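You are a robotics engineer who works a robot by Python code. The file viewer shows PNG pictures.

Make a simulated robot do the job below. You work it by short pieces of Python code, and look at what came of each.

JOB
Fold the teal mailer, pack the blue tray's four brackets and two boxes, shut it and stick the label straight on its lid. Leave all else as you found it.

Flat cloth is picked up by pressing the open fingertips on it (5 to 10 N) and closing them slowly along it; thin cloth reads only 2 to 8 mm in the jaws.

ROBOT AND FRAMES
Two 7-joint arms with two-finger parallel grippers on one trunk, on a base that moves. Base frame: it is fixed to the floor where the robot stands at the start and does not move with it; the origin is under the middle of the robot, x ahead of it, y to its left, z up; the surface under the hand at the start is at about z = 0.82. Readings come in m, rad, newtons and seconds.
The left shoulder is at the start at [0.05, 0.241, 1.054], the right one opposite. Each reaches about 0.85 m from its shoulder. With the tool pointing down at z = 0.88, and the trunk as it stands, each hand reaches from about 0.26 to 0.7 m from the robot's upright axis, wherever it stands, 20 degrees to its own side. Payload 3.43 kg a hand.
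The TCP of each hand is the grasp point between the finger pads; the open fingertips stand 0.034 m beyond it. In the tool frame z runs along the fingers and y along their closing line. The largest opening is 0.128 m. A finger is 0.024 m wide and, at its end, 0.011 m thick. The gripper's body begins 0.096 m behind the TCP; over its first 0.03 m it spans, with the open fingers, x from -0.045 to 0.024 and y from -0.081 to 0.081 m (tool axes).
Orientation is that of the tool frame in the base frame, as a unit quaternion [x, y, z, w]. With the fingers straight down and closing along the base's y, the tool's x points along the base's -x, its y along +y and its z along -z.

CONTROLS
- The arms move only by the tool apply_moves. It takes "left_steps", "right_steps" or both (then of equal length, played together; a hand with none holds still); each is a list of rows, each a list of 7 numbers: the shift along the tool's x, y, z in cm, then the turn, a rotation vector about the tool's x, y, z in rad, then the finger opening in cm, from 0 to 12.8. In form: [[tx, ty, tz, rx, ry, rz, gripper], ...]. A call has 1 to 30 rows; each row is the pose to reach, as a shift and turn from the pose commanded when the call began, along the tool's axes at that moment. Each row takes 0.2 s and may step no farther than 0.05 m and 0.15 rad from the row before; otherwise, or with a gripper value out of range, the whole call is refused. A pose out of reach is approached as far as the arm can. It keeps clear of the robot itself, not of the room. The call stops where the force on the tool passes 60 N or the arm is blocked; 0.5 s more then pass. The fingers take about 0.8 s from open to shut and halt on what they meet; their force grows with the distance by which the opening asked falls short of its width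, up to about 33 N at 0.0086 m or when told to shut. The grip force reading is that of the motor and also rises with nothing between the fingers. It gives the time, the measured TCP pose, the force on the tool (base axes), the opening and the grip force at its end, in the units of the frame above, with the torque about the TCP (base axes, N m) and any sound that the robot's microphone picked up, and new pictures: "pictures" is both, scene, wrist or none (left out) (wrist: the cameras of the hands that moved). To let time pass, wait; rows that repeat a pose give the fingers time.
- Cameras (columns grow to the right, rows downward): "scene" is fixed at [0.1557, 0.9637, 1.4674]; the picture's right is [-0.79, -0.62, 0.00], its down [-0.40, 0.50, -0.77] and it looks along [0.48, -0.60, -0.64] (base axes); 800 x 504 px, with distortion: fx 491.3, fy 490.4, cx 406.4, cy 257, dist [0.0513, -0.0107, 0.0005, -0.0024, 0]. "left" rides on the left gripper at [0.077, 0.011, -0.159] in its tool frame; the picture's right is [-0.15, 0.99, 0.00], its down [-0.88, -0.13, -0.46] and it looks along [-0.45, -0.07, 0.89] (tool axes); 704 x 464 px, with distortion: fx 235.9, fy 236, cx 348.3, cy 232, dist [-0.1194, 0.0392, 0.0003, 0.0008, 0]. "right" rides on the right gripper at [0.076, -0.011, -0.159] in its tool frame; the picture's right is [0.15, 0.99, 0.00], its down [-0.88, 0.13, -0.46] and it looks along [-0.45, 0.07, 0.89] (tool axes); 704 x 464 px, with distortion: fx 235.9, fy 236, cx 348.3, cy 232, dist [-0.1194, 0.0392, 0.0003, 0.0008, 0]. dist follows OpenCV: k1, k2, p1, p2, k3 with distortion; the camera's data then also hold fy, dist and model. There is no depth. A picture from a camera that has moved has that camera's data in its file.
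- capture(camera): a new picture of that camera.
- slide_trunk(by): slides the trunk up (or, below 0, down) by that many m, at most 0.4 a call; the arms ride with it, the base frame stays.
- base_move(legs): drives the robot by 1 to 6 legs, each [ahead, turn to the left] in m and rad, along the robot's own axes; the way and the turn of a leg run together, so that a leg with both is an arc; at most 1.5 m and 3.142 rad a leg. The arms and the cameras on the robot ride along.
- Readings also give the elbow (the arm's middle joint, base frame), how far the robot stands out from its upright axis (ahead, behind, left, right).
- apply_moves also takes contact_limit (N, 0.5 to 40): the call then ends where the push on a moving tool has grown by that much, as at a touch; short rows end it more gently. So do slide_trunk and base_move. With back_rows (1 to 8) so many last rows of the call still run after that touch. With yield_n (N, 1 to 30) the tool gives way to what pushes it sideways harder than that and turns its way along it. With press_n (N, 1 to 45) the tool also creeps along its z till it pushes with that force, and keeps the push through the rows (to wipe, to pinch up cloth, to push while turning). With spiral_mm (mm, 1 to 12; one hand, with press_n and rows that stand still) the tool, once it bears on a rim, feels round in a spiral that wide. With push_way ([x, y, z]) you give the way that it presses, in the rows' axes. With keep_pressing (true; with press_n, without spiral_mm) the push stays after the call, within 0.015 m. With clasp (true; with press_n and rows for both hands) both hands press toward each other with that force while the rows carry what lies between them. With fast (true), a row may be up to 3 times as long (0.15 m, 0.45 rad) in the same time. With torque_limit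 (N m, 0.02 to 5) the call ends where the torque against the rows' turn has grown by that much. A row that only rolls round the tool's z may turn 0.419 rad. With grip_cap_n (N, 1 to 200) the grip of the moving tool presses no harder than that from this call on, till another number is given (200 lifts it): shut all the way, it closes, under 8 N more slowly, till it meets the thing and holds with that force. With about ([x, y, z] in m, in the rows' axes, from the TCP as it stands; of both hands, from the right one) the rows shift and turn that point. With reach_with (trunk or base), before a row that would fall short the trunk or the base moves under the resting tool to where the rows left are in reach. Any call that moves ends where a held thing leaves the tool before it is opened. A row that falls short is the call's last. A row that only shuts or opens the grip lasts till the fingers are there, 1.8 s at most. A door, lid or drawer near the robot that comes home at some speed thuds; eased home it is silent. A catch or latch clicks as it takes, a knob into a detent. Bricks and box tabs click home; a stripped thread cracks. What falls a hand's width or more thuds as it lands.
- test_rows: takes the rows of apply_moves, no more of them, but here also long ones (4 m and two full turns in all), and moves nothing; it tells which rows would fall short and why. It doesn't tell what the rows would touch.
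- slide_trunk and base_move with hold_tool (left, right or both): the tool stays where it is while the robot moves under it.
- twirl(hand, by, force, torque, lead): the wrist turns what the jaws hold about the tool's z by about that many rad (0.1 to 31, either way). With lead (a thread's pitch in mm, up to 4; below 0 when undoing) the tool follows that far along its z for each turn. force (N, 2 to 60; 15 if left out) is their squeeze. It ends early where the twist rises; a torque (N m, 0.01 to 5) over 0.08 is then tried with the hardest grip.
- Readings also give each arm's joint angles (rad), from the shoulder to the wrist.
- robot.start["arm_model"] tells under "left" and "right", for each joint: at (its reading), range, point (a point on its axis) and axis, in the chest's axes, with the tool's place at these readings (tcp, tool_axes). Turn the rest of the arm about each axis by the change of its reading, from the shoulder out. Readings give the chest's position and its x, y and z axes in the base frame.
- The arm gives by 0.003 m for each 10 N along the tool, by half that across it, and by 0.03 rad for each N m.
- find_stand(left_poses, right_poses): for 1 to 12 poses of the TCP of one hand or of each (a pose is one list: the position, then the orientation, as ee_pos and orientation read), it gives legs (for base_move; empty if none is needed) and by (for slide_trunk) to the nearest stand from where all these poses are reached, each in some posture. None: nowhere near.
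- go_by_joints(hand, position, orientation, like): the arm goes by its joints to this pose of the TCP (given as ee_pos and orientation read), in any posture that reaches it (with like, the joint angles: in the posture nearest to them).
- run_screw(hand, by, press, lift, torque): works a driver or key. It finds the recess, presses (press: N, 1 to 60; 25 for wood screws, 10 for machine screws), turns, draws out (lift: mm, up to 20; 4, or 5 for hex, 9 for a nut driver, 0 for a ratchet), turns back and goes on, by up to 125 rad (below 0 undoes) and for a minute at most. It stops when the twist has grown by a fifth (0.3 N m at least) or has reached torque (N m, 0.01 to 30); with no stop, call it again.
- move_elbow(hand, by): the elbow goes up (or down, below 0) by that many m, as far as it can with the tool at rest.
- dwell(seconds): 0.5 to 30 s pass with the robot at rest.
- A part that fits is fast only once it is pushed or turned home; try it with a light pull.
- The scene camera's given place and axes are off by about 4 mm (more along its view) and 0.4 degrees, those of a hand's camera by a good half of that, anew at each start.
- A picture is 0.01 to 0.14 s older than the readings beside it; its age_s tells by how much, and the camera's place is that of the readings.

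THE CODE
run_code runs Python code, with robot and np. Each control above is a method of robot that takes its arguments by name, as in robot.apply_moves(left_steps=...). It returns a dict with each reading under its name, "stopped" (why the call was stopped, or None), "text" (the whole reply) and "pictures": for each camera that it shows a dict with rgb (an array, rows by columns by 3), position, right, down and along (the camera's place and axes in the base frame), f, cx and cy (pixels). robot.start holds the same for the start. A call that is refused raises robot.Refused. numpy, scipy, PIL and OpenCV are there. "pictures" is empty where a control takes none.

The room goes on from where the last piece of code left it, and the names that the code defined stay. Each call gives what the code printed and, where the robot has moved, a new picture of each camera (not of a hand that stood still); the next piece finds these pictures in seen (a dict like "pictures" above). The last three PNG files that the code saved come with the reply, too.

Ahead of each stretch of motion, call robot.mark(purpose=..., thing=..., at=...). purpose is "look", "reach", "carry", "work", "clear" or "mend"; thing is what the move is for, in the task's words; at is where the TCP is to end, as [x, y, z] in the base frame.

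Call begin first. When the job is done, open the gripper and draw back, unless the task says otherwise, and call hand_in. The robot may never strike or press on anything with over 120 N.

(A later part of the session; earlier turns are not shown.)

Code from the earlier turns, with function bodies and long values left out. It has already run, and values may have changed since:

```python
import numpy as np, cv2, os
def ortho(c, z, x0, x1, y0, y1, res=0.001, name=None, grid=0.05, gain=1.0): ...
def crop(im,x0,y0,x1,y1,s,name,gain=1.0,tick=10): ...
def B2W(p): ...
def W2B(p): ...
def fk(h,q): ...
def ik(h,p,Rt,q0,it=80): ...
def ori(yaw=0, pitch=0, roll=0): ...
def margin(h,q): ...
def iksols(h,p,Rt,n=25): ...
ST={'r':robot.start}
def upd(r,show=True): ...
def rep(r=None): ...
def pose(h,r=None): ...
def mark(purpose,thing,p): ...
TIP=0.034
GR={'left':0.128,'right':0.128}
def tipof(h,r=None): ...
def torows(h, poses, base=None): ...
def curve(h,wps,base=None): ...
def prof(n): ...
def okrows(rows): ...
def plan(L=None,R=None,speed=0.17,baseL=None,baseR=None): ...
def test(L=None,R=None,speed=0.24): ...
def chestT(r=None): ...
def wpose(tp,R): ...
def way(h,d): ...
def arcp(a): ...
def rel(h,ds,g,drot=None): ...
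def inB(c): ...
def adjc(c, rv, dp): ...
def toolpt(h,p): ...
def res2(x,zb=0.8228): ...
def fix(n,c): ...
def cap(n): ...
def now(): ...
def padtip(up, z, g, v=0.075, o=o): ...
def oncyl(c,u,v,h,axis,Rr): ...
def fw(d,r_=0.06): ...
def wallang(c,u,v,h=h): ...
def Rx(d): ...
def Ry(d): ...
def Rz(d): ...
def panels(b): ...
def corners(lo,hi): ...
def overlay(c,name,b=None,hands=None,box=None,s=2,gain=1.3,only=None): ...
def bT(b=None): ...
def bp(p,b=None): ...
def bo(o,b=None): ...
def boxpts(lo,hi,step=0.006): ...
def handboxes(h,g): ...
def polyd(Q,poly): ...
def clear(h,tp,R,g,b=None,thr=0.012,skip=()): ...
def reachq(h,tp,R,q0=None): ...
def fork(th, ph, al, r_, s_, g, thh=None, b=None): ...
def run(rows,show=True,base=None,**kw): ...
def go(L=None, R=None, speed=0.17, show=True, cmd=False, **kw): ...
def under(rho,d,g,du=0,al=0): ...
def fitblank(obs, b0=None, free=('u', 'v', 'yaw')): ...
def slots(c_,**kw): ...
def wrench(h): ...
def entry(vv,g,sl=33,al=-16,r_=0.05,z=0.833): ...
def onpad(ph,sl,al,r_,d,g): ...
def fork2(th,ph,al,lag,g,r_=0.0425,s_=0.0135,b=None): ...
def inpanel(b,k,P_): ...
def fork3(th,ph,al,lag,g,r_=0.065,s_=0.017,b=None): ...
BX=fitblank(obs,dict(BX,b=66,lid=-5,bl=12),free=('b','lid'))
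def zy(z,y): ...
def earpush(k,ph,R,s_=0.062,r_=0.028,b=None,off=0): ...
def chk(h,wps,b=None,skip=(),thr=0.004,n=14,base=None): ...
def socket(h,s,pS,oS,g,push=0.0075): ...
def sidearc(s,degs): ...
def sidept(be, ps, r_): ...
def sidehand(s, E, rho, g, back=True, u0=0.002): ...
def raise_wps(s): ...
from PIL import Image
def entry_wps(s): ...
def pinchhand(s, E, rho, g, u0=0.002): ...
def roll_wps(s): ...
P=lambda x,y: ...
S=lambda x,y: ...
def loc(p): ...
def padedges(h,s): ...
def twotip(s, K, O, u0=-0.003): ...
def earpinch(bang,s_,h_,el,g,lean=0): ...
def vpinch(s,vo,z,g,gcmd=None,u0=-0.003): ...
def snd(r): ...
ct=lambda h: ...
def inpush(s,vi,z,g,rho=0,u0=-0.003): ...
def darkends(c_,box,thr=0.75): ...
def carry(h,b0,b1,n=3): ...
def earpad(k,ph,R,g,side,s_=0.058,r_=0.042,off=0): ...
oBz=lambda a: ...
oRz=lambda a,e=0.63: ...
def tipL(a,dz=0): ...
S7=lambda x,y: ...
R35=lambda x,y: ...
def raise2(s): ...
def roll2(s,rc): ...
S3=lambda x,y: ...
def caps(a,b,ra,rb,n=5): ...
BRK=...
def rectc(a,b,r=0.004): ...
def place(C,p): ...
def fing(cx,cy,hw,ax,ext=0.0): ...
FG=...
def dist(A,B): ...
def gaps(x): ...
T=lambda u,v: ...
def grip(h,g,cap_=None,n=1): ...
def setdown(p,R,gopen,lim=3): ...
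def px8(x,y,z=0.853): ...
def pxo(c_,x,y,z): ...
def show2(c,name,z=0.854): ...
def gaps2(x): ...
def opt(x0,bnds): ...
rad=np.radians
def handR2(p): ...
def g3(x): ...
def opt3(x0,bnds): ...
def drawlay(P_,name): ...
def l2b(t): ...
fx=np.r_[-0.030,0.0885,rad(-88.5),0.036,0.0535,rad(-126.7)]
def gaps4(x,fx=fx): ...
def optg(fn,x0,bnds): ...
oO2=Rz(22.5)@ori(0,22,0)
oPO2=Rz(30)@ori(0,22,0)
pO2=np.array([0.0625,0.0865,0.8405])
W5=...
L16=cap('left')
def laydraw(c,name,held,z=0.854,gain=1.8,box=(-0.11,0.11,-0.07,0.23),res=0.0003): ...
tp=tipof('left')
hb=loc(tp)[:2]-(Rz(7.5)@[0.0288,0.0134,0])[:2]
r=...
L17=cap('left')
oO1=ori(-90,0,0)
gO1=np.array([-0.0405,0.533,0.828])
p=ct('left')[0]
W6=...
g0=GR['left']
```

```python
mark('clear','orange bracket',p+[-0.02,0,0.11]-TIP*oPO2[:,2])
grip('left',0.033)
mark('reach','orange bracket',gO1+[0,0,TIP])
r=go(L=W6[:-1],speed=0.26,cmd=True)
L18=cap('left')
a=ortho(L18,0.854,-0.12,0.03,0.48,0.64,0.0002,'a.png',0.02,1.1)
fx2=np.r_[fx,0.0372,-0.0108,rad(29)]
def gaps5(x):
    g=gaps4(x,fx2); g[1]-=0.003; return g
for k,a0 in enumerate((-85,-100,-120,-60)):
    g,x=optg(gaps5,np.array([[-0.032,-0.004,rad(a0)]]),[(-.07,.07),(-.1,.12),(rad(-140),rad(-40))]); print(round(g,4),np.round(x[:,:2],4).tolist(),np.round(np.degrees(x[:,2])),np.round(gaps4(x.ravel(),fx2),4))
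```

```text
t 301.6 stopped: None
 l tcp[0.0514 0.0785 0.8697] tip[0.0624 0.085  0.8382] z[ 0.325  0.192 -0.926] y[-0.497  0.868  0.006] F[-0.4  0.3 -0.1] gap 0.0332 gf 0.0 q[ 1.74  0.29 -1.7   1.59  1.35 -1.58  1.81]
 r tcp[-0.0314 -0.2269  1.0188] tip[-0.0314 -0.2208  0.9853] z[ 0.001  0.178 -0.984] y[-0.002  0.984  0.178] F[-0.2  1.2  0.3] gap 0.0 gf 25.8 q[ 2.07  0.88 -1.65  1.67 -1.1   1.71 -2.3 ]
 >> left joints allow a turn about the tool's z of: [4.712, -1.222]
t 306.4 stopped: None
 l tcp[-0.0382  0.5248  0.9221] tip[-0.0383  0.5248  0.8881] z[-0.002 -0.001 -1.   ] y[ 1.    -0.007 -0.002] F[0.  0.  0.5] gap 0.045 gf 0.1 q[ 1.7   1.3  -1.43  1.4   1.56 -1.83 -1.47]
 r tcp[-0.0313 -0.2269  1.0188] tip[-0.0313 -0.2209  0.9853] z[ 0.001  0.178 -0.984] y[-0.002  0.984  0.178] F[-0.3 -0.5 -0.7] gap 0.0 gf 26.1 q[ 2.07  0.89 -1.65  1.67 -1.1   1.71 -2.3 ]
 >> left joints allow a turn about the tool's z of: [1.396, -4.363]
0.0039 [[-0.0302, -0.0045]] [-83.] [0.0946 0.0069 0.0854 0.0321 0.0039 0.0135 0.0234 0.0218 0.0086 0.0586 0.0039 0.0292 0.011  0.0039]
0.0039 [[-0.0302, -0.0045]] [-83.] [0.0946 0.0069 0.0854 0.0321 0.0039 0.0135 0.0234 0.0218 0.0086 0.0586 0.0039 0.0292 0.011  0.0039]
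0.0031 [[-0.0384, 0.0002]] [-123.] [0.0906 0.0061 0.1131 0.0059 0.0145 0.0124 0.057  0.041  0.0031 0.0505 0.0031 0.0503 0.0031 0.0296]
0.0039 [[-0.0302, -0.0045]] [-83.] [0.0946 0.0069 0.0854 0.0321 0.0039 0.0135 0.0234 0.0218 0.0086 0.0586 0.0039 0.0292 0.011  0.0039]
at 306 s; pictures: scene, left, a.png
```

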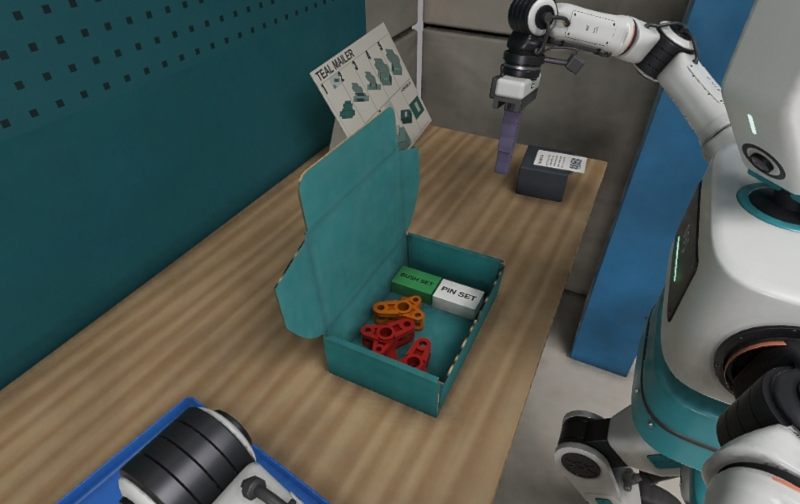

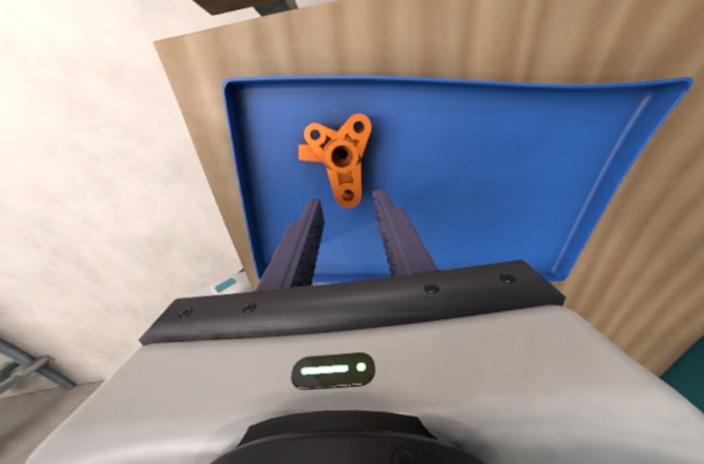

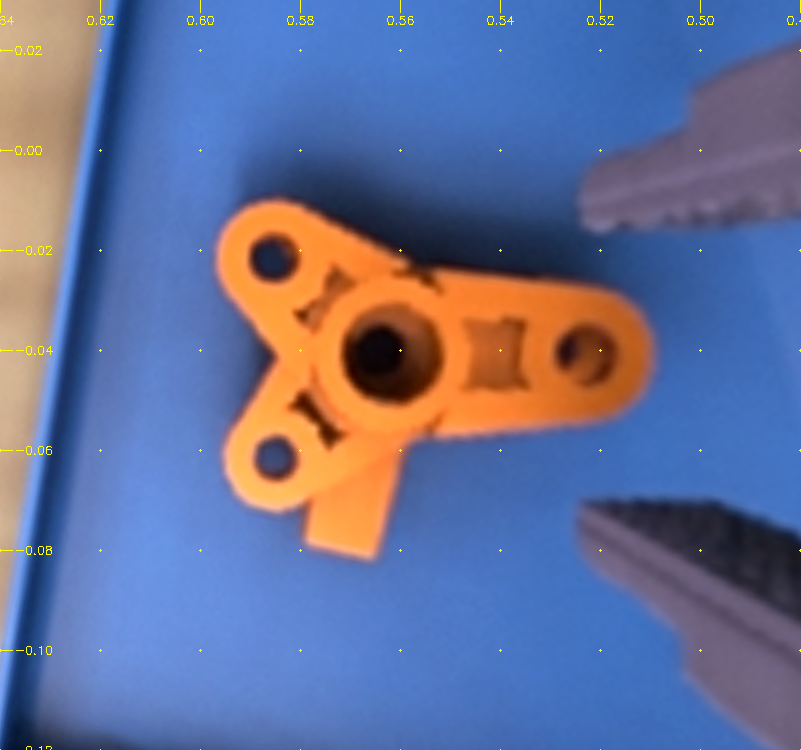

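```python
gO1=np.array([-0.0422,0.533,0.829])
r=go(L=[(gO1,oO1,0.044)],speed=0.12,cmd=True)
if np.linalg.norm(wrench('left')[0])<3:
    r=grip('left',0.0,16)
    print(tipof('left'),wrench('left'))
L19=cap('left')
a=ortho(L19,0.854,-0.12,0.03,0.48,0.64,0.0002,'a.png',0.02,1.1)
```

```text
t 307.8 stopped: None
 l tcp[-0.0397  0.5336  0.8637] tip[-0.0395  0.5337  0.8297] z[ 0.003  0.005 -1.   ] y[1.    0.001 0.003] F[-0.1 -0.4  0.8] gap 0.0442 gf 0.1 q[ 1.57  1.34 -1.46  1.44  1.55 -1.68 -1.47]
 r tcp[-0.0313 -0.2268  1.0188] tip[-0.0312 -0.2208  0.9853] z[ 0.003  0.176 -0.984] y[-0.002  0.984  0.176] F[-0.6  0.1  0.4] gap 0.0 gf 26.4 q[ 2.07  0.89 -1.65  1.67 -1.1   1.71 -2.3 ]
 >> left joints allow a turn about the tool's z of: [1.396, -4.363]
t 309.2 stopped: None
 l tcp[-0.0394  0.5336  0.8636] tip[-0.0394  0.5338  0.8296] z[ 0.001  0.006 -1.   ] y[ 1.    -0.001  0.001] F[ 0.5 -0.5  0.2] gap 0.0266 gf 16.4 q[ 1.57  1.34 -1.46  1.43  1.55 -1.68 -1.48]
 r tcp[-0.0314 -0.2268  1.0189] tip[-0.0313 -0.2208  0.9854] z[ 0.003  0.176 -0.984] y[-0.002  0.984  0.176] F[ 0.1  0.3 -0.1] gap 0.0 gf 26.0 q[ 2.07  0.89 -1.65  1.67 -1.1   1.71 -2.3 ]
 >> left joints allow a turn about the tool's z of: [1.396, -4.363]
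[-0.0394  0.5338  0.8296] (array([ 0.4984, -0.5211,  0.2   ]), array([ 0.0488, -0.0109,  0.01  ]))
at 309 s; pictures: scene, left, a.png
```

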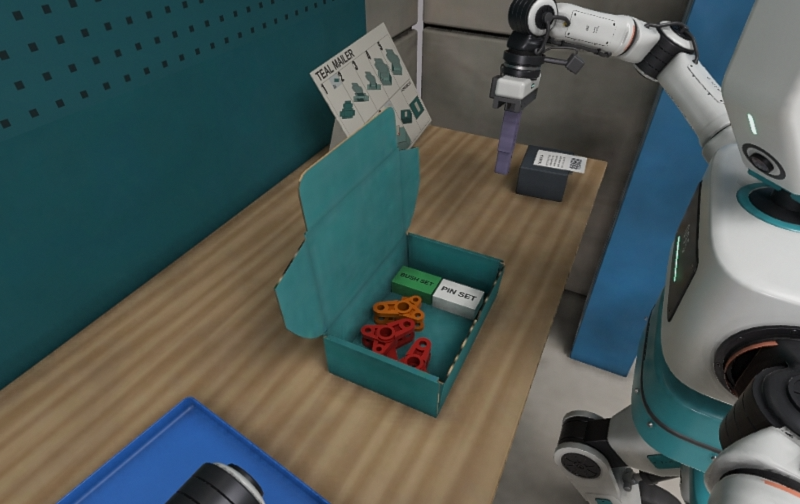

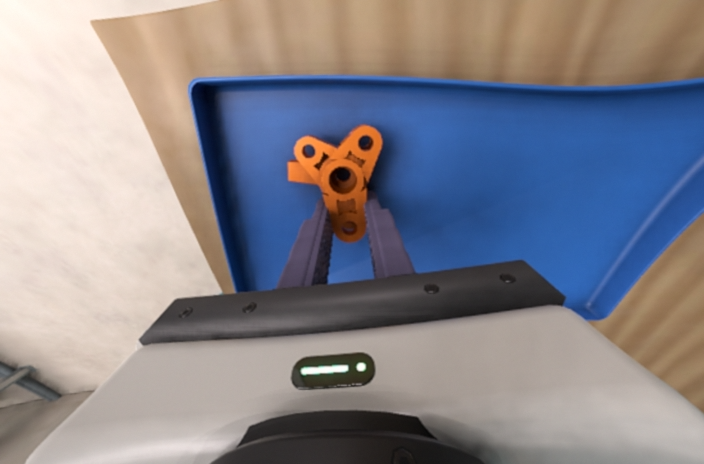

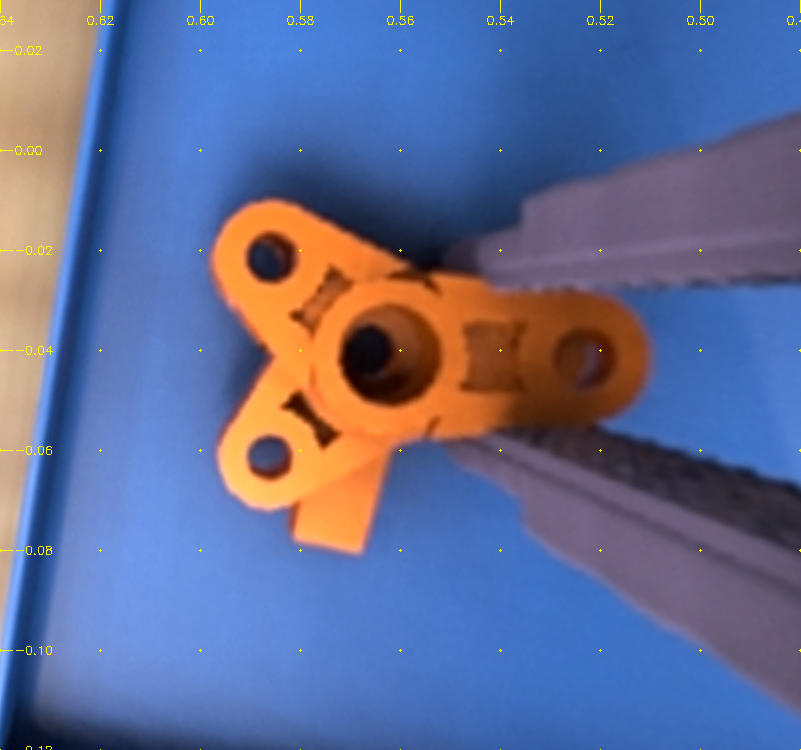

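```python
oPO1=ori(-82.3,0,0); pO1=np.array([-0.0273,0.0474,0.8296])
p=ct('left')[0]
W7=[(p+[0,-0.003,0.04],oO1,0.0),([-0.04,0.46,0.92],oO1,0.0),([-0.035,0.30,0.945],ori(-86,0,0),0.0),([-0.03,0.11,0.94],oPO1,0.0),(pO1+[0,0.006,0.085],oPO1,0.0),(pO1+[0,0,0.043],oPO1,0.0)]
GR['left']=0.027
chk('left',[(w[0],w[1],0.027) for w in W7]+[(pO1,oPO1,0.034)],BX,thr=0.014,n=36)
GR['left']=0.0
test(L=W7+[(pO1,oPO1,0.0)])
mark('carry','orange bracket',pO1+[0,0,TIP])
r=go(L=W7,speed=0.24,cmd=True)
L20=cap('left')
tp=tipof('left'); hb=loc(tp)[:2]-[0.0052,-0.0283]; print(hb)
laydraw(L20,'a.png',[(BRK,(hb[0],hb[1],rad(-83.5))),(FG[5],(hb[0],hb[1],rad(-83.5)))])
```

```text
0.03 [-0.041  0.533  0.849] ik 0.0 [('tip+1', 'tray', 0), ('fin+1', 'tray', 12), ('tip-1', 'tray', 0), ('fin-1', 'tray', 12)]
0.06 [-0.042  0.531  0.865] ik 0.0 [('tip+1', 'tray', 2), ('tip-1', 'tray', 2)]
1.0 [-0.027  0.047  0.83 ] ik 0.0 [('tip+1', 'table', 10), ('tip+1', 'base', 7), ('tip-1', 'table', 10), ('tip-1', 'base', 7)]
every row is in reach
t 312.6 stopped: None
 l tcp[-0.0268  0.0473  0.9069] tip[-0.0267  0.0473  0.8729] z[ 0.001  0.001 -1.   ] y[0.991 0.133 0.002] F[-0.2  0.5 -0.5] gap 0.0266 gf 16.6 q[ 1.77  0.33 -1.57  1.59  1.76 -1.63 -0.18]
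 r tcp[-0.0313 -0.2268  1.019 ] tip[-0.0312 -0.2208  0.9855] z[ 0.003  0.178 -0.984] y[-0.002  0.984  0.178] F[ 0.  -0.3  0.2] gap 0.0 gf 26.2 q[ 2.07  0.88 -1.65  1.66 -1.1   1.72 -2.3 ]
 >> left joints allow a turn about the tool's z of: [2.793, -3.665]
[-0.0309 -0.0039]
at 313 s; pictures: scene, left, a.png
```

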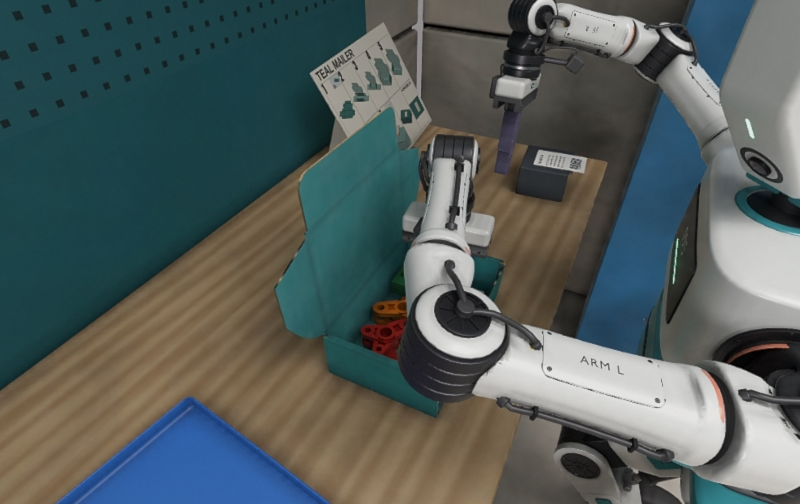

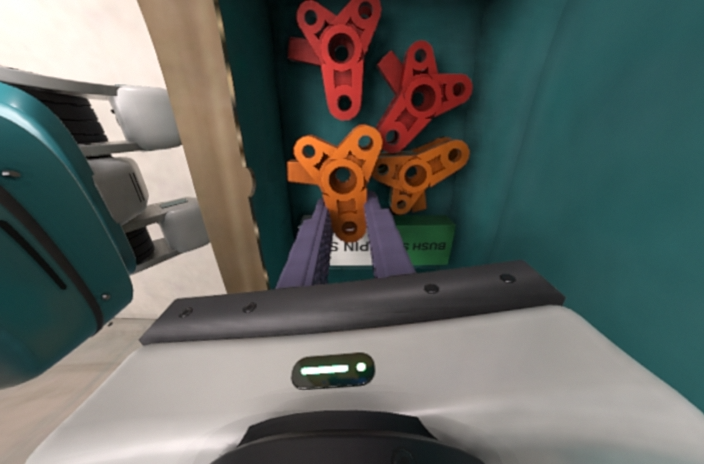

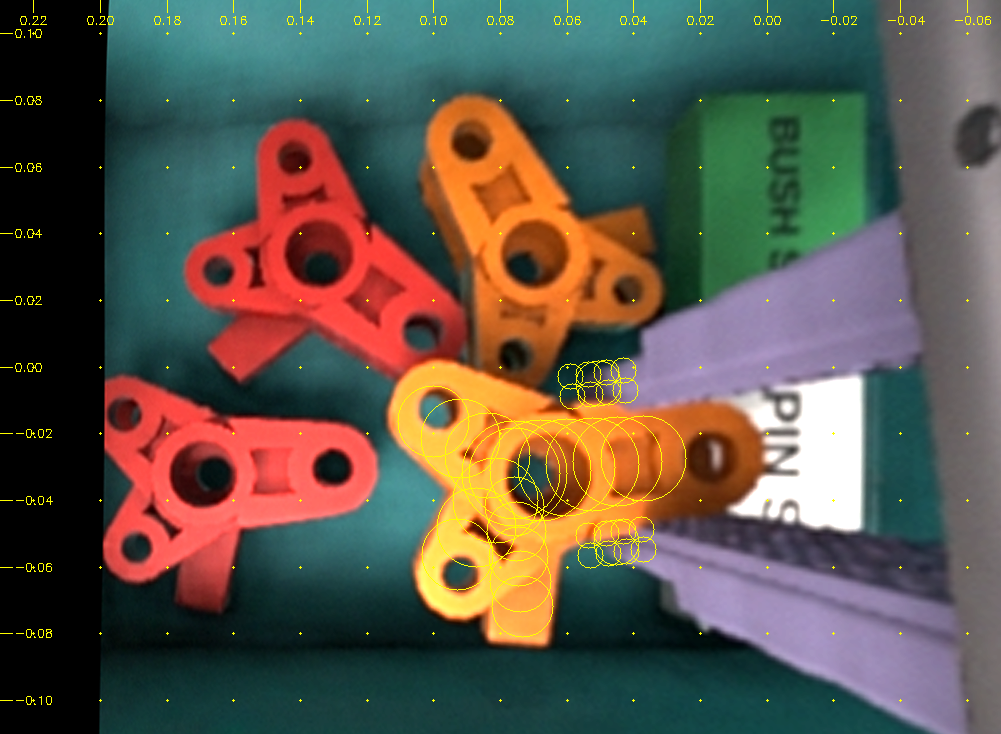

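```python
pO1=np.array([-0.028,0.0468,0.8296])
r=go(L=[(pO1+[0,0,0.006],oPO1,0.0)],speed=0.09,cmd=True)
print(wrench('left'))
if not r['stopped'] and np.linalg.norm(wrench('left')[0])<2.5:
    r=setdown(pO1+[0,0,0.001],oPO1,0.033); print(wrench('left'), loc(tipof('left')))
L21=cap('left')
laydraw(L21,'a.png',[])
S21=cap('scene')
overlay(S21,'b.png',BX,box=(240,80,540,430),s=3,gain=1.4)
```

```text
t 313.7 stopped: None
 l tcp[-0.0273  0.0473  0.8692] tip[-0.0273  0.0473  0.8352] z[ 0.001  0.001 -1.   ] y[0.991 0.133 0.002] F[-0.7  0.8 -0.9] gap 0.0266 gf 16.2 q[ 1.71  0.34 -1.62  1.62  1.7  -1.57 -0.16]
 r tcp[-0.0314 -0.2269  1.0183] tip[-0.0313 -0.2209  0.9848] z[ 0.003  0.176 -0.984] y[-0.002  0.984  0.176] F[0.2 0.4 1. ] gap 0.0 gf 26.1 q[ 2.07  0.89 -1.65  1.67 -1.1   1.71 -2.3 ]
 >> left joints allow a turn about the tool's z of: [2.793, -3.142]
(array([-0.7477,  0.7817, -0.9   ]), array([-0.0564,  0.0228, -0.01  ]))
t 314.4 stopped: None
 l tcp[-0.0271  0.0463  0.8631] tip[-0.0271  0.0465  0.8291] z[ 0.002  0.004 -1.   ] y[0.991 0.133 0.002] F[-0.2  0.8  0.7] gap 0.0266 gf 16.3 q[ 1.7   0.34 -1.62  1.62  1.69 -1.56 -0.16]
 r tcp[-0.0314 -0.2269  1.019 ] tip[-0.0313 -0.2208  0.9855] z[ 0.003  0.178 -0.984] y[-0.002  0.984  0.178] F[-1.2 -0.2  0.3] gap 0.0 gf 25.6 q[ 2.07  0.88 -1.65  1.67 -1.1   1.71 -2.3 ]
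 >> left joints allow a turn about the tool's z of: [2.793, -3.142]
(array([-0.2379,  0.7703,  0.7   ]), array([-0.0456, -0.0206,  0.02  ])) [-0.026  -0.0331  0.0061]
at 314 s; pictures: scene, left, a.png, b.png
```

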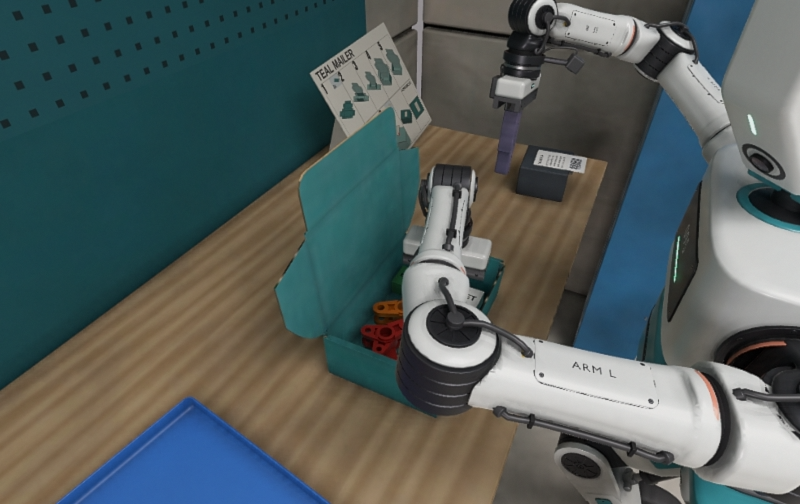

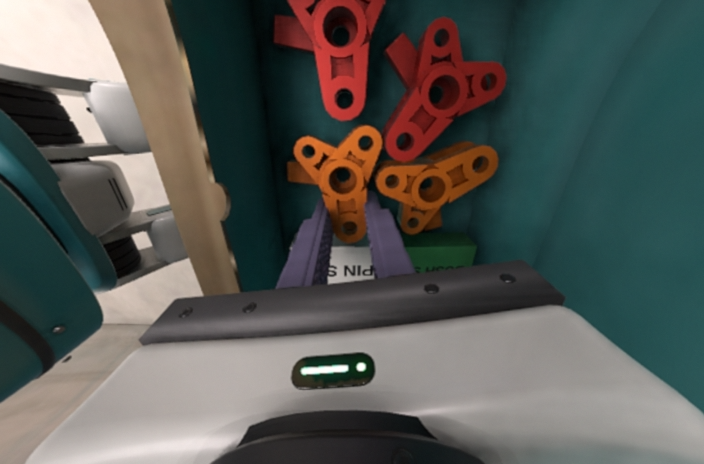

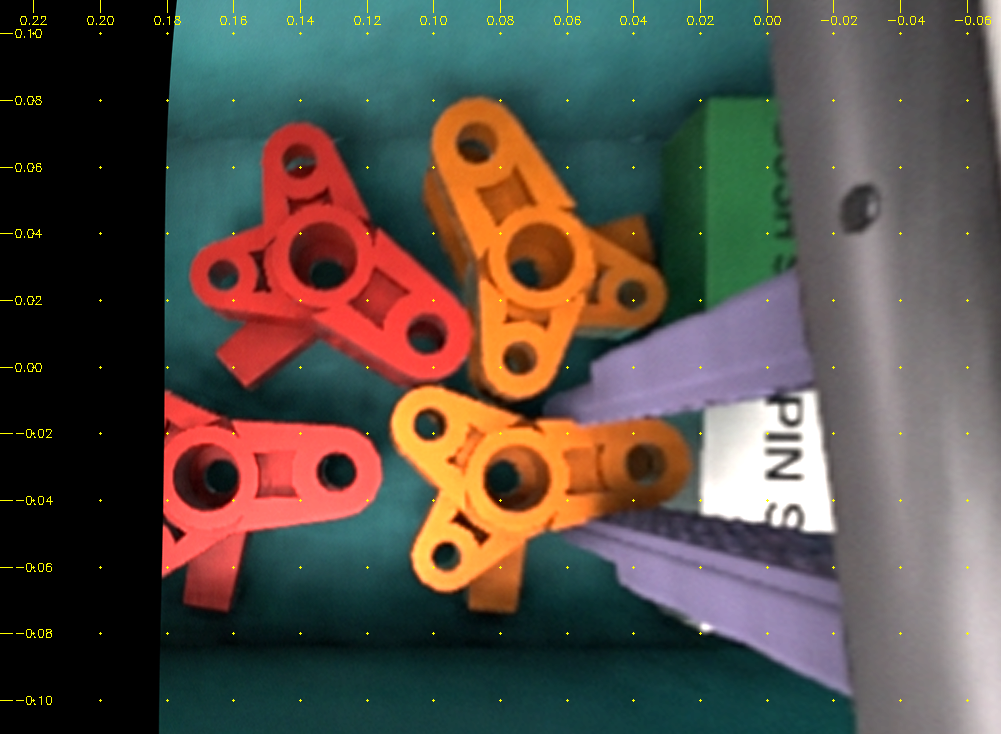

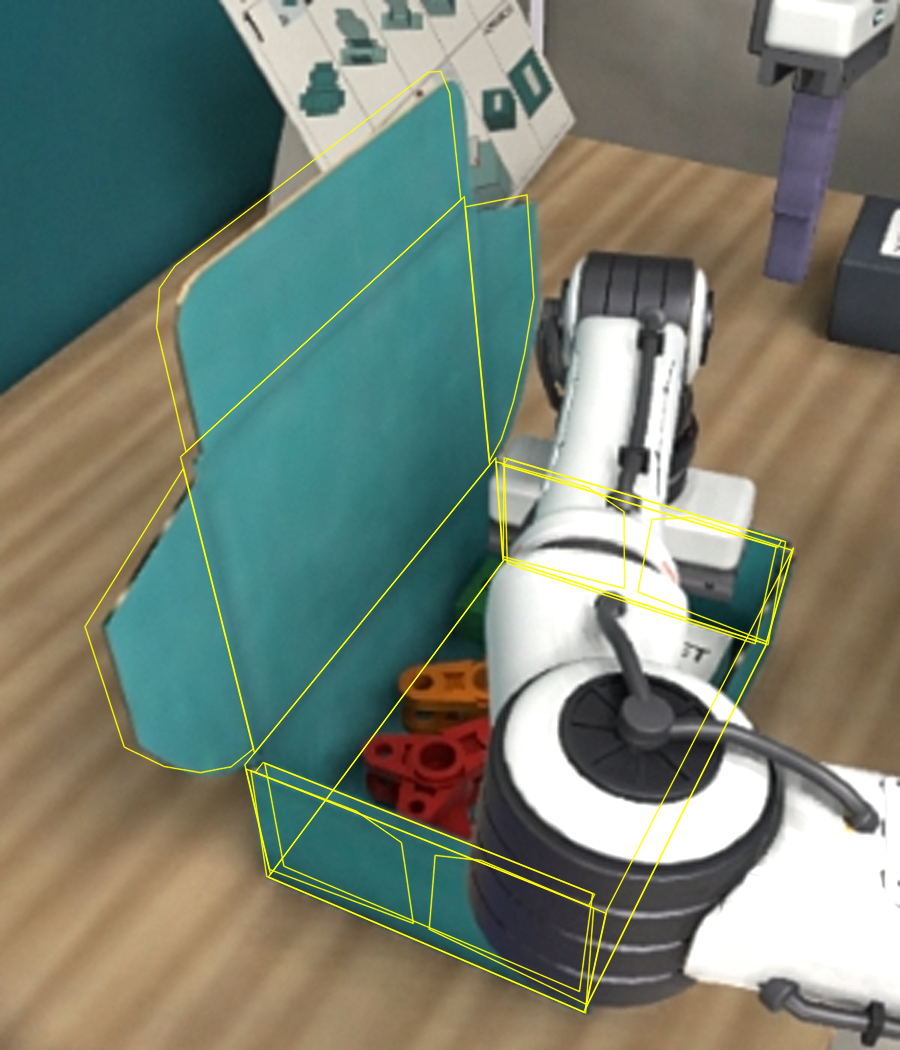

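```python
crop(S21['rgb'],265,160,345,350,6,'a.png',1.5)
crop(S21['rgb'],370,95,440,245,7,'b.png',1.5)
cR=cap('right'); Image.fromarray(cv2.resize(cR['rgb'],None,fx=1.6,fy=1.6,interpolation=cv2.INTER_CUBIC)).save('c.png')
```

```text
at 314 s; pictures: a.png, b.png, c.png
```

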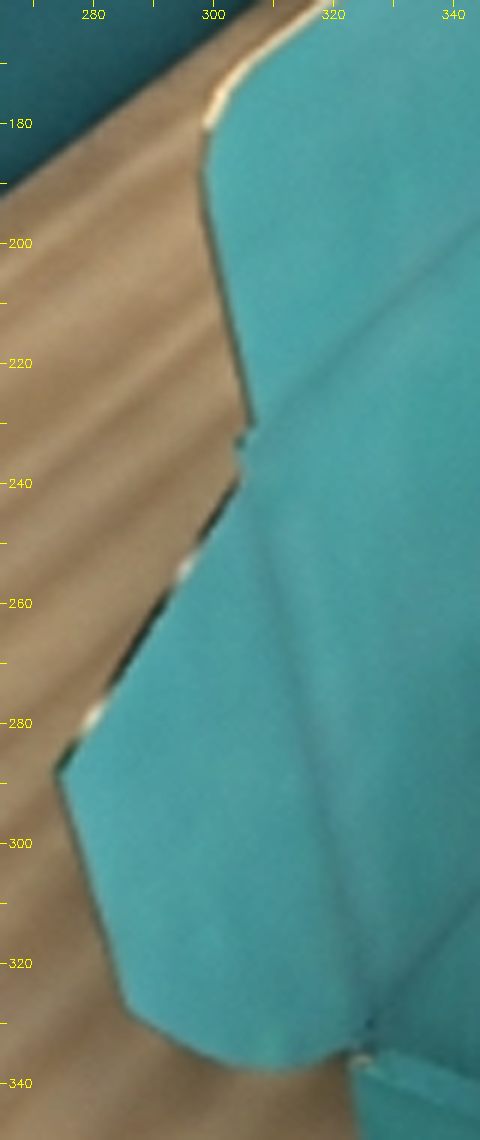

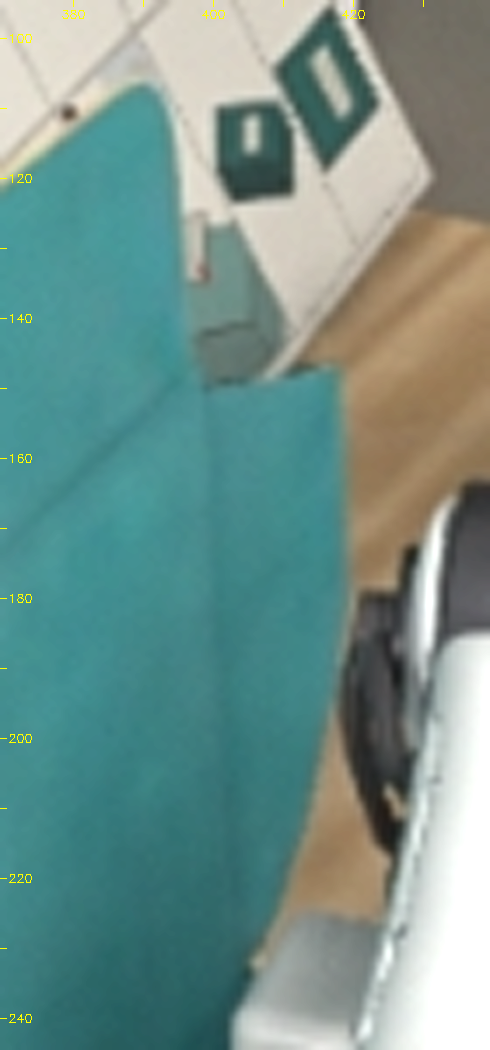

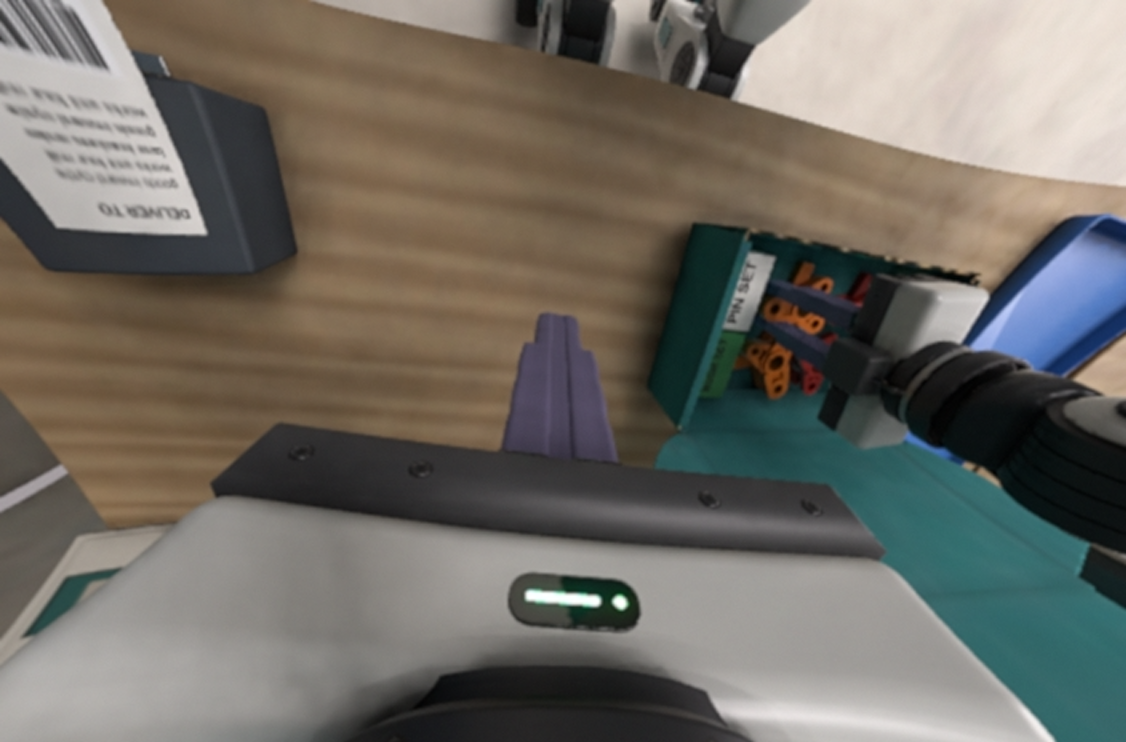

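```python
obs=[(S21,'wl',(0.076,-0.147),(274.6,288)),(S21,'wl',(0.076,-0.078),(285.7,327.3)),(S21,'wl',(0,-0.174),(304.7,239.5)),
     (S21,'wr',(0.076,0.147),(418,147.3)),(S21,'wr',(0,0.174),(398.5,150.2)),(S21,'tuck',(0,0.128),(307,231))]
b1=fitblank(obs,BX,free=('lid','wl','wr'))
b2=fitblank(obs,BX,free=('lid','wl','wr','b'))
overlay(S21,'a.png',b1,box=(240,80,540,430),s=3,gain=1.4,only=('lid','wl','wr','tuck','b','sl','sr','f'))
overlay(cR,'b.png',b1,box=(380,110,704,464),s=2.5,gain=1.6,only=('lid','wl','wr','tuck','b','sl','sr','f'))
overlay(L16,'c.png',b1,s=1.6,gain=1.6,only=('lid','wl','wr','tuck','b','sl','sr','f','tl','tr'))
```

```text
{'lid': np.float64(1.5825), 'wl': np.float64(2.0877), 'wr': np.float64(0.1038)} res [-0.6  2.2 -0.9  2.5  0.9 -2.6  0.5 -2.4  0.2 -1.1 -0.4  0.3]
{'lid': np.float64(1.5864), 'wl': np.float64(2.0888), 'wr': np.float64(0.1044), 'b': np.float64(85.9973)} res [-0.6  2.2 -0.9  2.5  0.9 -2.6  0.5 -2.4  0.2 -1.1 -0.4  0.3]
at 314 s; pictures: a.png, b.png, c.png
```

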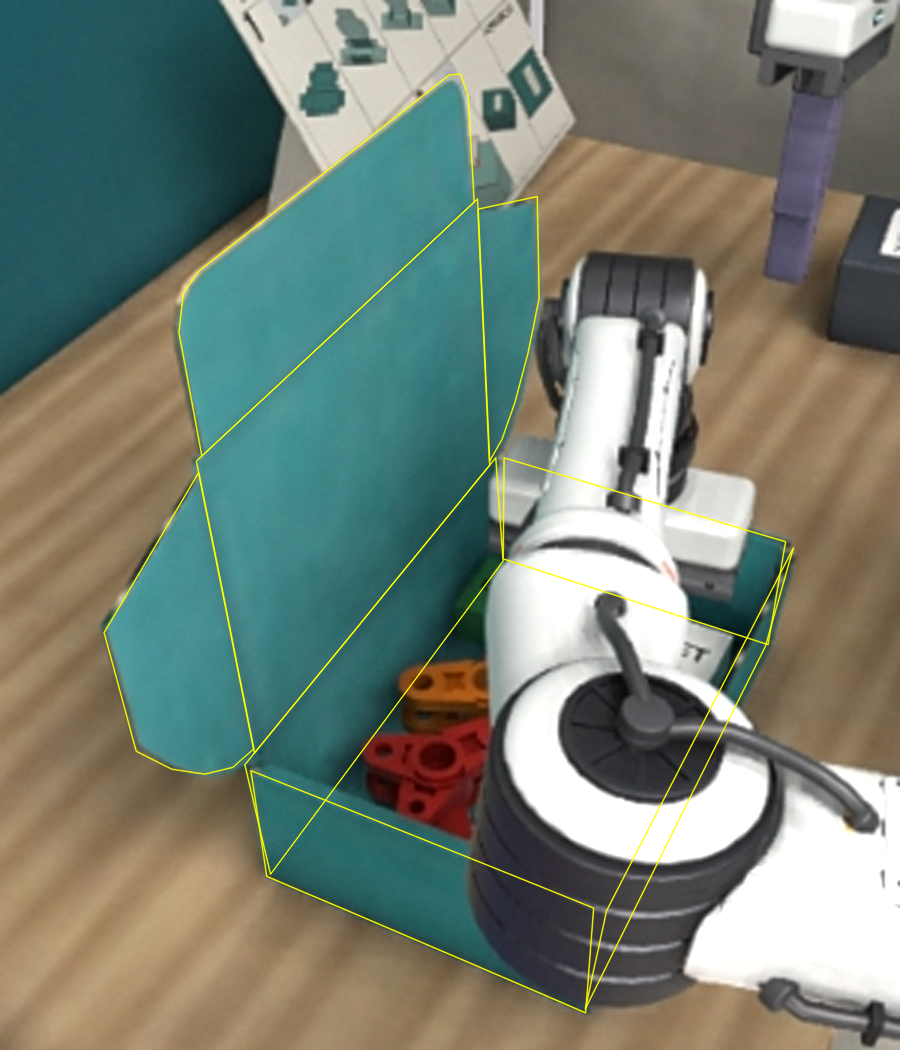

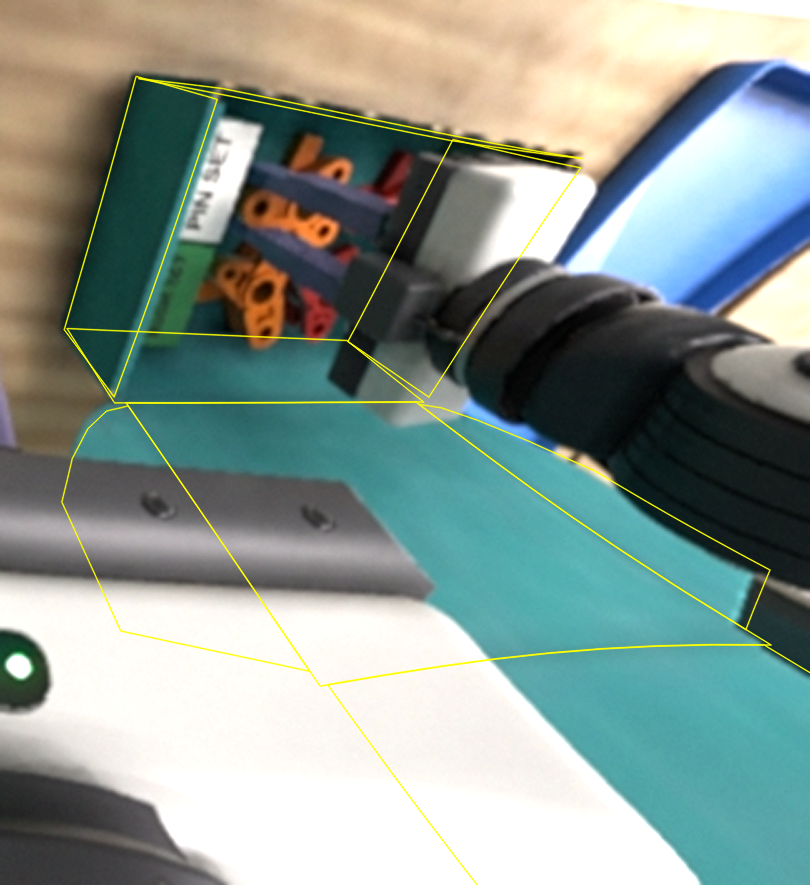

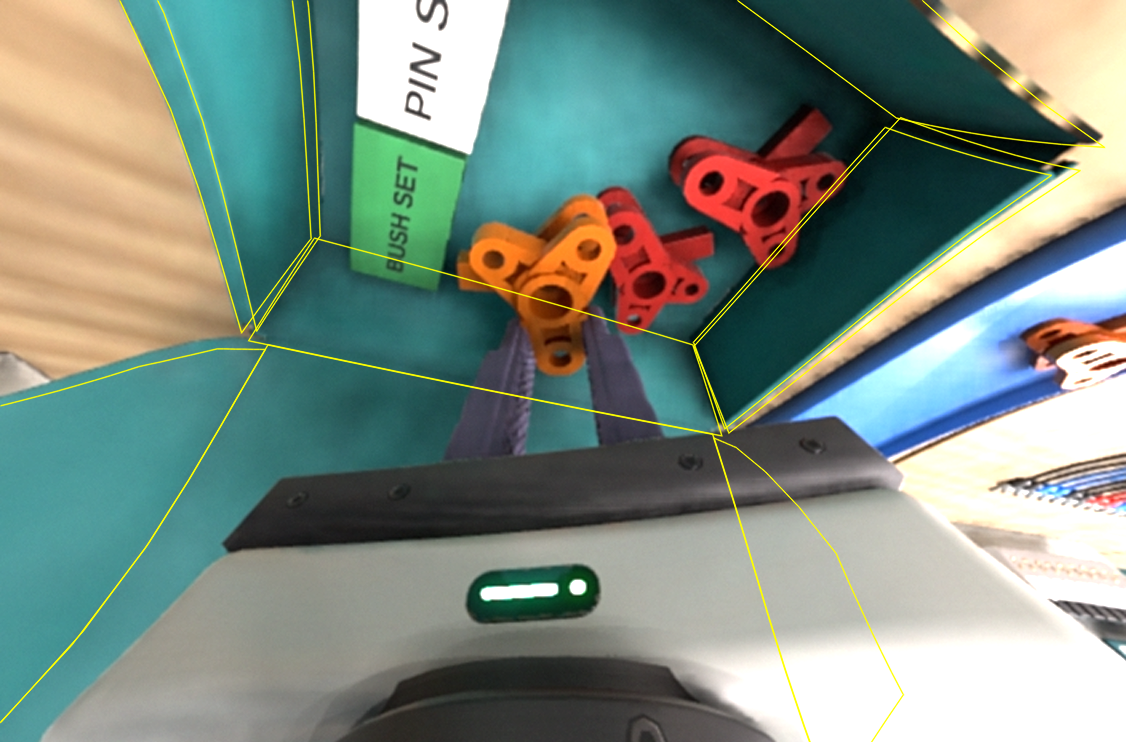

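```python
BX=dict(BX,lid=1.6,wl=1.0,wr=0.0)
def wingp(h,b,d=0.045,a=0.135,beta=0):
    k='wl' if h=='left' else 'wr'; s=-1 if h=='left' else 1
    R,t=panels(b)[k]; ed=R[:,0]; ea=s*R[:,1]
    z=-ea*np.cos(rad(beta))+ed*np.sin(rad(beta)); x=ed*np.cos(rad(beta))+ea*np.sin(rad(beta))
    return t+d*ed+a*ea-0.0015*R[:,2],np.c_[x,np.cross(z,x),z]
def reachoff(h,tp,R,q,off):
    cp_,cR=chestT(); cp_=cp_+off
    q,e=ik(h,cR.T@(np.asarray(tp)-TIP*R[:,2]-cp_),cR.T@R,q)
    return q,e
def elbow(h,q,off):
    cp_,cR=chestT(); pp,RR,pts,axs=fk(h,q); return np.array([cp_+off+cR@pts[i] for i in (3,5)])
seq=[(1.6,0),(1.6,30),(1.6,60),(8,95),(24,96),(40,96),(52,96),(58,96)]
for off in ([0,0,0],[0,0,0.08],[0,0,0.15],[-0.05,0,0.15]):
  for beta in (0,12):
    print('off',off,'beta',beta)
    for h in('left','right'):
        q=ST['r'][h+'_joint angles']; o=[]
        # come in by way of the same pose, lower orientation change
        for lid,w in seq:
            tp,R=wingp(h,dict(BX,lid=lid,wl=w,wr=w),0.045+0.01*(beta>0),0.135,beta)
            q,e=reachoff(h,tp,R,q,np.array(off)); o.append((q.copy(),e))
        print('  ',h,'err',[round(e,3) for q,e in o],'q4',[round(q[3],2) for q,e in o],'q6',[round(q[5],2) for q,e in o],'q7',round(o[0][0][6],2),round(o[-1][0][6],2),np.round(elbow(h,q,np.array(off)),2).tolist())
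```

```text
off [0, 0, 0] beta 0
Traceback (most recent call last):
  File "code159", line 21, in <module>
    tp,R=wingp(h,dict(BX,lid=lid,wl=w,wr=w),0.045+0.01*(beta>0),0.135,beta)
         ~~~~~^^^^^^^^^^^^^^^^^^^^^^^^^^^^^^^^^^^^^^^^^^^^^^^^^^^^^^^^^^^^^
  File "code159", line 4, in wingp
    R,t=panels(b)[k]; ed=R[:,0]; ea=s*R[:,1]
    ^^^
ValueError: too many values to unpack (expected 2)
at 314 s; pictures: none, as the robot has not moved
```

```python
def wingp(h,b,d=0.045,a=0.135,beta=0):
    k='wl' if h=='left' else 'wr'; s=-1 if h=='left' else 1
    R,t,_=panels(b)[k]; ed=R[:,0]; ea=s*R[:,1]
    z=-ea*np.cos(rad(beta))+ed*np.sin(rad(beta)); x=ed*np.cos(rad(beta))+ea*np.sin(rad(beta))
    return t+d*ed+a*ea-0.0015*R[:,2],np.c_[x,np.cross(z,x),z]
print(wingp('left',BX),wingp('right',BX))
for off in ([0,0,0],[0,0,0.08],[0,0,0.15],[-0.05,0,0.15]):
  for beta in (0,12):
    print('off',off,'beta',beta)
    for h in('left','right'):
        q=ST['r'][h+'_joint angles']; o=[]
        for lid,w in seq:
            tp,R=wingp(h,dict(BX,lid=lid,wl=w,wr=w),0.045+0.01*(beta>0),0.135,beta)
            q,e=reachoff(h,tp,R,q,np.array(off)); o.append((q.copy(),e))
        print('  ',h,'err',[float(round(e,3)) for q,e in o],'q4',[float(round(q[3],2)) for q,e in o],'q6',[float(round(q[5],2)) for q,e in o],'q7',round(o[0][0][6],2),round(o[-1][0][6],2),np.round(elbow(h,q,np.array(off)),2).tolist())
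```

```text
(array([0.102 , 0.2563, 1.0416]), array([[-0.0157,  0.999 , -0.0419],
       [ 0.9999,  0.0157,  0.0001],
       [ 0.0007, -0.0419, -0.9991]])) (array([ 0.1022, -0.0977,  1.0416]), array([[-0.0017, -0.9991, -0.0419],
       [-1.    ,  0.0017,  0.0001],
       [ 0.    ,  0.0419, -0.9991]]))
off [0, 0, 0] beta 0
   left err [0.0, 0.0, 0.0, 0.0, 0.0, 0.0, 0.021, 0.049] q4 [0.57, 0.81, 0.94, 1.28, 1.83, 2.28, 2.47, 2.47] q6 [-1.97, -1.94, -1.91, -1.75, -1.51, -1.36, -1.32, -1.28] q7 -1.29 1.74 [[-0.28, 0.48, 1.2], [-0.21, 0.2, 1.14]]
   right err [0.204, 0.089, 0.0, 0.0, 0.0, 0.0, 0.0, 0.0] q4 [1.6, 1.27, 0.74, 1.07, 1.65, 2.08, 2.32, 2.4] q6 [1.97, 1.97, 1.97, 1.83, 1.62, 1.5, 1.52, 1.59] q7 -2.96 -0.89 [[-0.18, -0.31, 1.23], [-0.26, -0.05, 1.11]]
off [0, 0, 0] beta 12
   left err [0.0, 0.0, 0.001, 0.0, 0.0, 0.0, 0.0, 0.015] q4 [0.6, 0.59, 0.61, 1.01, 1.63, 2.11, 2.41, 2.47] q6 [-1.97, -1.97, -1.97, -1.71, -1.27, -0.98, -0.91, -0.91] q7 -1.29 1.69 [[-0.34, 0.45, 1.28], [-0.21, 0.21, 1.15]]
   right err [0.212, 0.109, 0.032, 0.0, 0.0, 0.0, 0.0, 0.0] q4 [1.59, 1.22, 0.71, 0.76, 1.46, 1.93, 2.2, 2.31] q6 [1.97, 1.97, 1.97, 1.87, 1.47, 1.17, 1.01, 0.98] q7 -2.96 -1.0 [[-0.27, -0.29, 1.33], [-0.23, -0.05, 1.14]]
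off [0, 0, 0.08] beta 0
   left err [0.0, 0.0, 0.0, 0.0, 0.0, 0.0, 0.036, 0.056] q4 [0.89, 1.06, 1.17, 1.46, 1.98, 2.39, 2.47, 2.47] q6 [-1.87, -1.87, -1.85, -1.73, -1.54, -1.43, -1.4, -1.4] q7 -1.12 1.85 [[-0.23, 0.48, 1.19], [-0.2, 0.19, 1.11]]
   right err [0.198, 0.077, 0.0, 0.0, 0.0, 0.0, 0.0, 0.0] q4 [1.71, 1.35, 1.01, 1.27, 1.8, 2.17, 2.36, 2.41] q6 [1.97, 1.97, 1.97, 1.9, 1.8, 1.78, 1.85, 1.91] q7 -2.96 -1.04 [[-0.13, -0.32, 1.15], [-0.26, -0.05, 1.11]]
off [0, 0, 0.08] beta 12
   left err [0.0, 0.0, 0.0, 0.0, 0.0, 0.0, 0.004, 0.028] q4 [0.9, 0.89, 0.89, 1.21, 1.79, 2.23, 2.47, 2.47] q6 [-1.92, -1.97, -1.97, -1.79, -1.52, -1.34, -1.28, -1.26] q7 -1.1 1.71 [[-0.26, 0.49, 1.23], [-0.19, 0.21, 1.15]]
   right err [0.197, 0.091, 0.007, 0.0, 0.0, 0.0, 0.0, 0.0] q4 [1.64, 1.27, 0.7, 1.01, 1.61, 2.04, 2.27, 2.35] q6 [1.97, 1.97, 1.97, 1.78, 1.49, 1.31, 1.3, 1.36] q7 -2.96 -0.87 [[-0.16, -0.31, 1.29], [-0.23, -0.05, 1.14]]
off [0, 0, 0.15] beta 0
   left err [0.0, 0.0, 0.0, 0.0, 0.0, 0.0, 0.027, 0.033] q4 [1.02, 1.18, 1.28, 1.56, 2.05, 2.42, 2.47, 2.47] q6 [-1.75, -1.74, -1.72, -1.61, -1.43, -1.36, -1.38, -1.44] q7 -1.07 2.0 [[-0.23, 0.48, 1.2], [-0.23, 0.2, 1.09]]
   right err [0.287, 0.108, 0.0, 0.0, 0.0, 0.0, 0.0, 0.0] q4 [1.52, 1.35, 1.13, 1.38, 1.86, 2.2, 2.32, 2.34] q6 [1.75, 1.7, 1.74, 1.64, 1.49, 1.51, 1.66, 1.76] q7 -2.96 -0.78 [[-0.12, -0.29, 1.23], [-0.26, -0.05, 1.11]]
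off [0, 0, 0.15] beta 12
   left err [0.0, 0.0, 0.0, 0.0, 0.0, 0.0, 0.003, 0.019] q4 [1.02, 1.02, 1.02, 1.32, 1.86, 2.27, 2.47, 2.47] q6 [-1.8, -1.88, -1.91, -1.76, -1.52, -1.36, -1.33, -1.32] q7 -1.02 1.76 [[-0.25, 0.5, 1.21], [-0.21, 0.21, 1.14]]
   right err [0.269, 0.083, 0.0, 0.0, 0.0, 0.0, 0.0, 0.0] q4 [1.5, 1.3, 0.78, 1.13, 1.69, 2.08, 2.26, 2.31] q6 [1.78, 1.97, 1.97, 1.83, 1.64, 1.56, 1.61, 1.67] q7 -2.96 -1.05 [[-0.13, -0.33, 1.2], [-0.23, -0.05, 1.14]]
off [-0.05, 0, 0.15] beta 0
   left err [0.0, 0.0, 0.0, 0.0, 0.0, 0.0, 0.0, 0.0] q4 [0.49, 0.78, 0.94, 1.29, 1.85, 2.24, 2.41, 2.44] q6 [-1.75, -1.75, -1.74, -1.62, -1.4, -1.29, -1.32, -1.36] q7 -1.34 1.84 [[-0.3, 0.49, 1.19], [-0.26, 0.21, 1.11]]
   right err [0.253, 0.14, 0.004, 0.0, 0.0, 0.0, 0.0, 0.0] q4 [1.55, 1.23, 0.78, 1.09, 1.67, 2.04, 2.19, 2.21] q6 [1.37, 1.74, 1.79, 1.72, 1.58, 1.55, 1.63, 1.69] q7 -2.96 -1.07 [[-0.18, -0.33, 1.18], [-0.26, -0.05, 1.11]]
off [-0.05, 0, 0.15] beta 12
   left err [0.0, 0.0, 0.0, 0.0, 0.0, 0.0, 0.0, 0.0] q4 [0.5, 0.49, 0.5, 0.99, 1.64, 2.08, 2.31, 2.38] q6 [-1.78, -1.87, -1.93, -1.8, -1.54, -1.35, -1.28, -1.28] q7 -1.3 1.66 [[-0.3, 0.5, 1.2], [-0.23, 0.21, 1.14]]
   right err [0.323, 0.146, 0.033, 0.0, 0.0, 0.0, 0.0, 0.0] q4 [1.37, 1.14, 0.66, 0.73, 1.47, 1.9, 2.11, 2.17] q6 [1.74, 1.77, 1.97, 1.9, 1.74, 1.64, 1.63, 1.64] q7 -2.96 -1.32 [[-0.19, -0.35, 1.16], [-0.23, -0.05, 1.14]]
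at 314 s; pictures: none, as the robot has not moved
```

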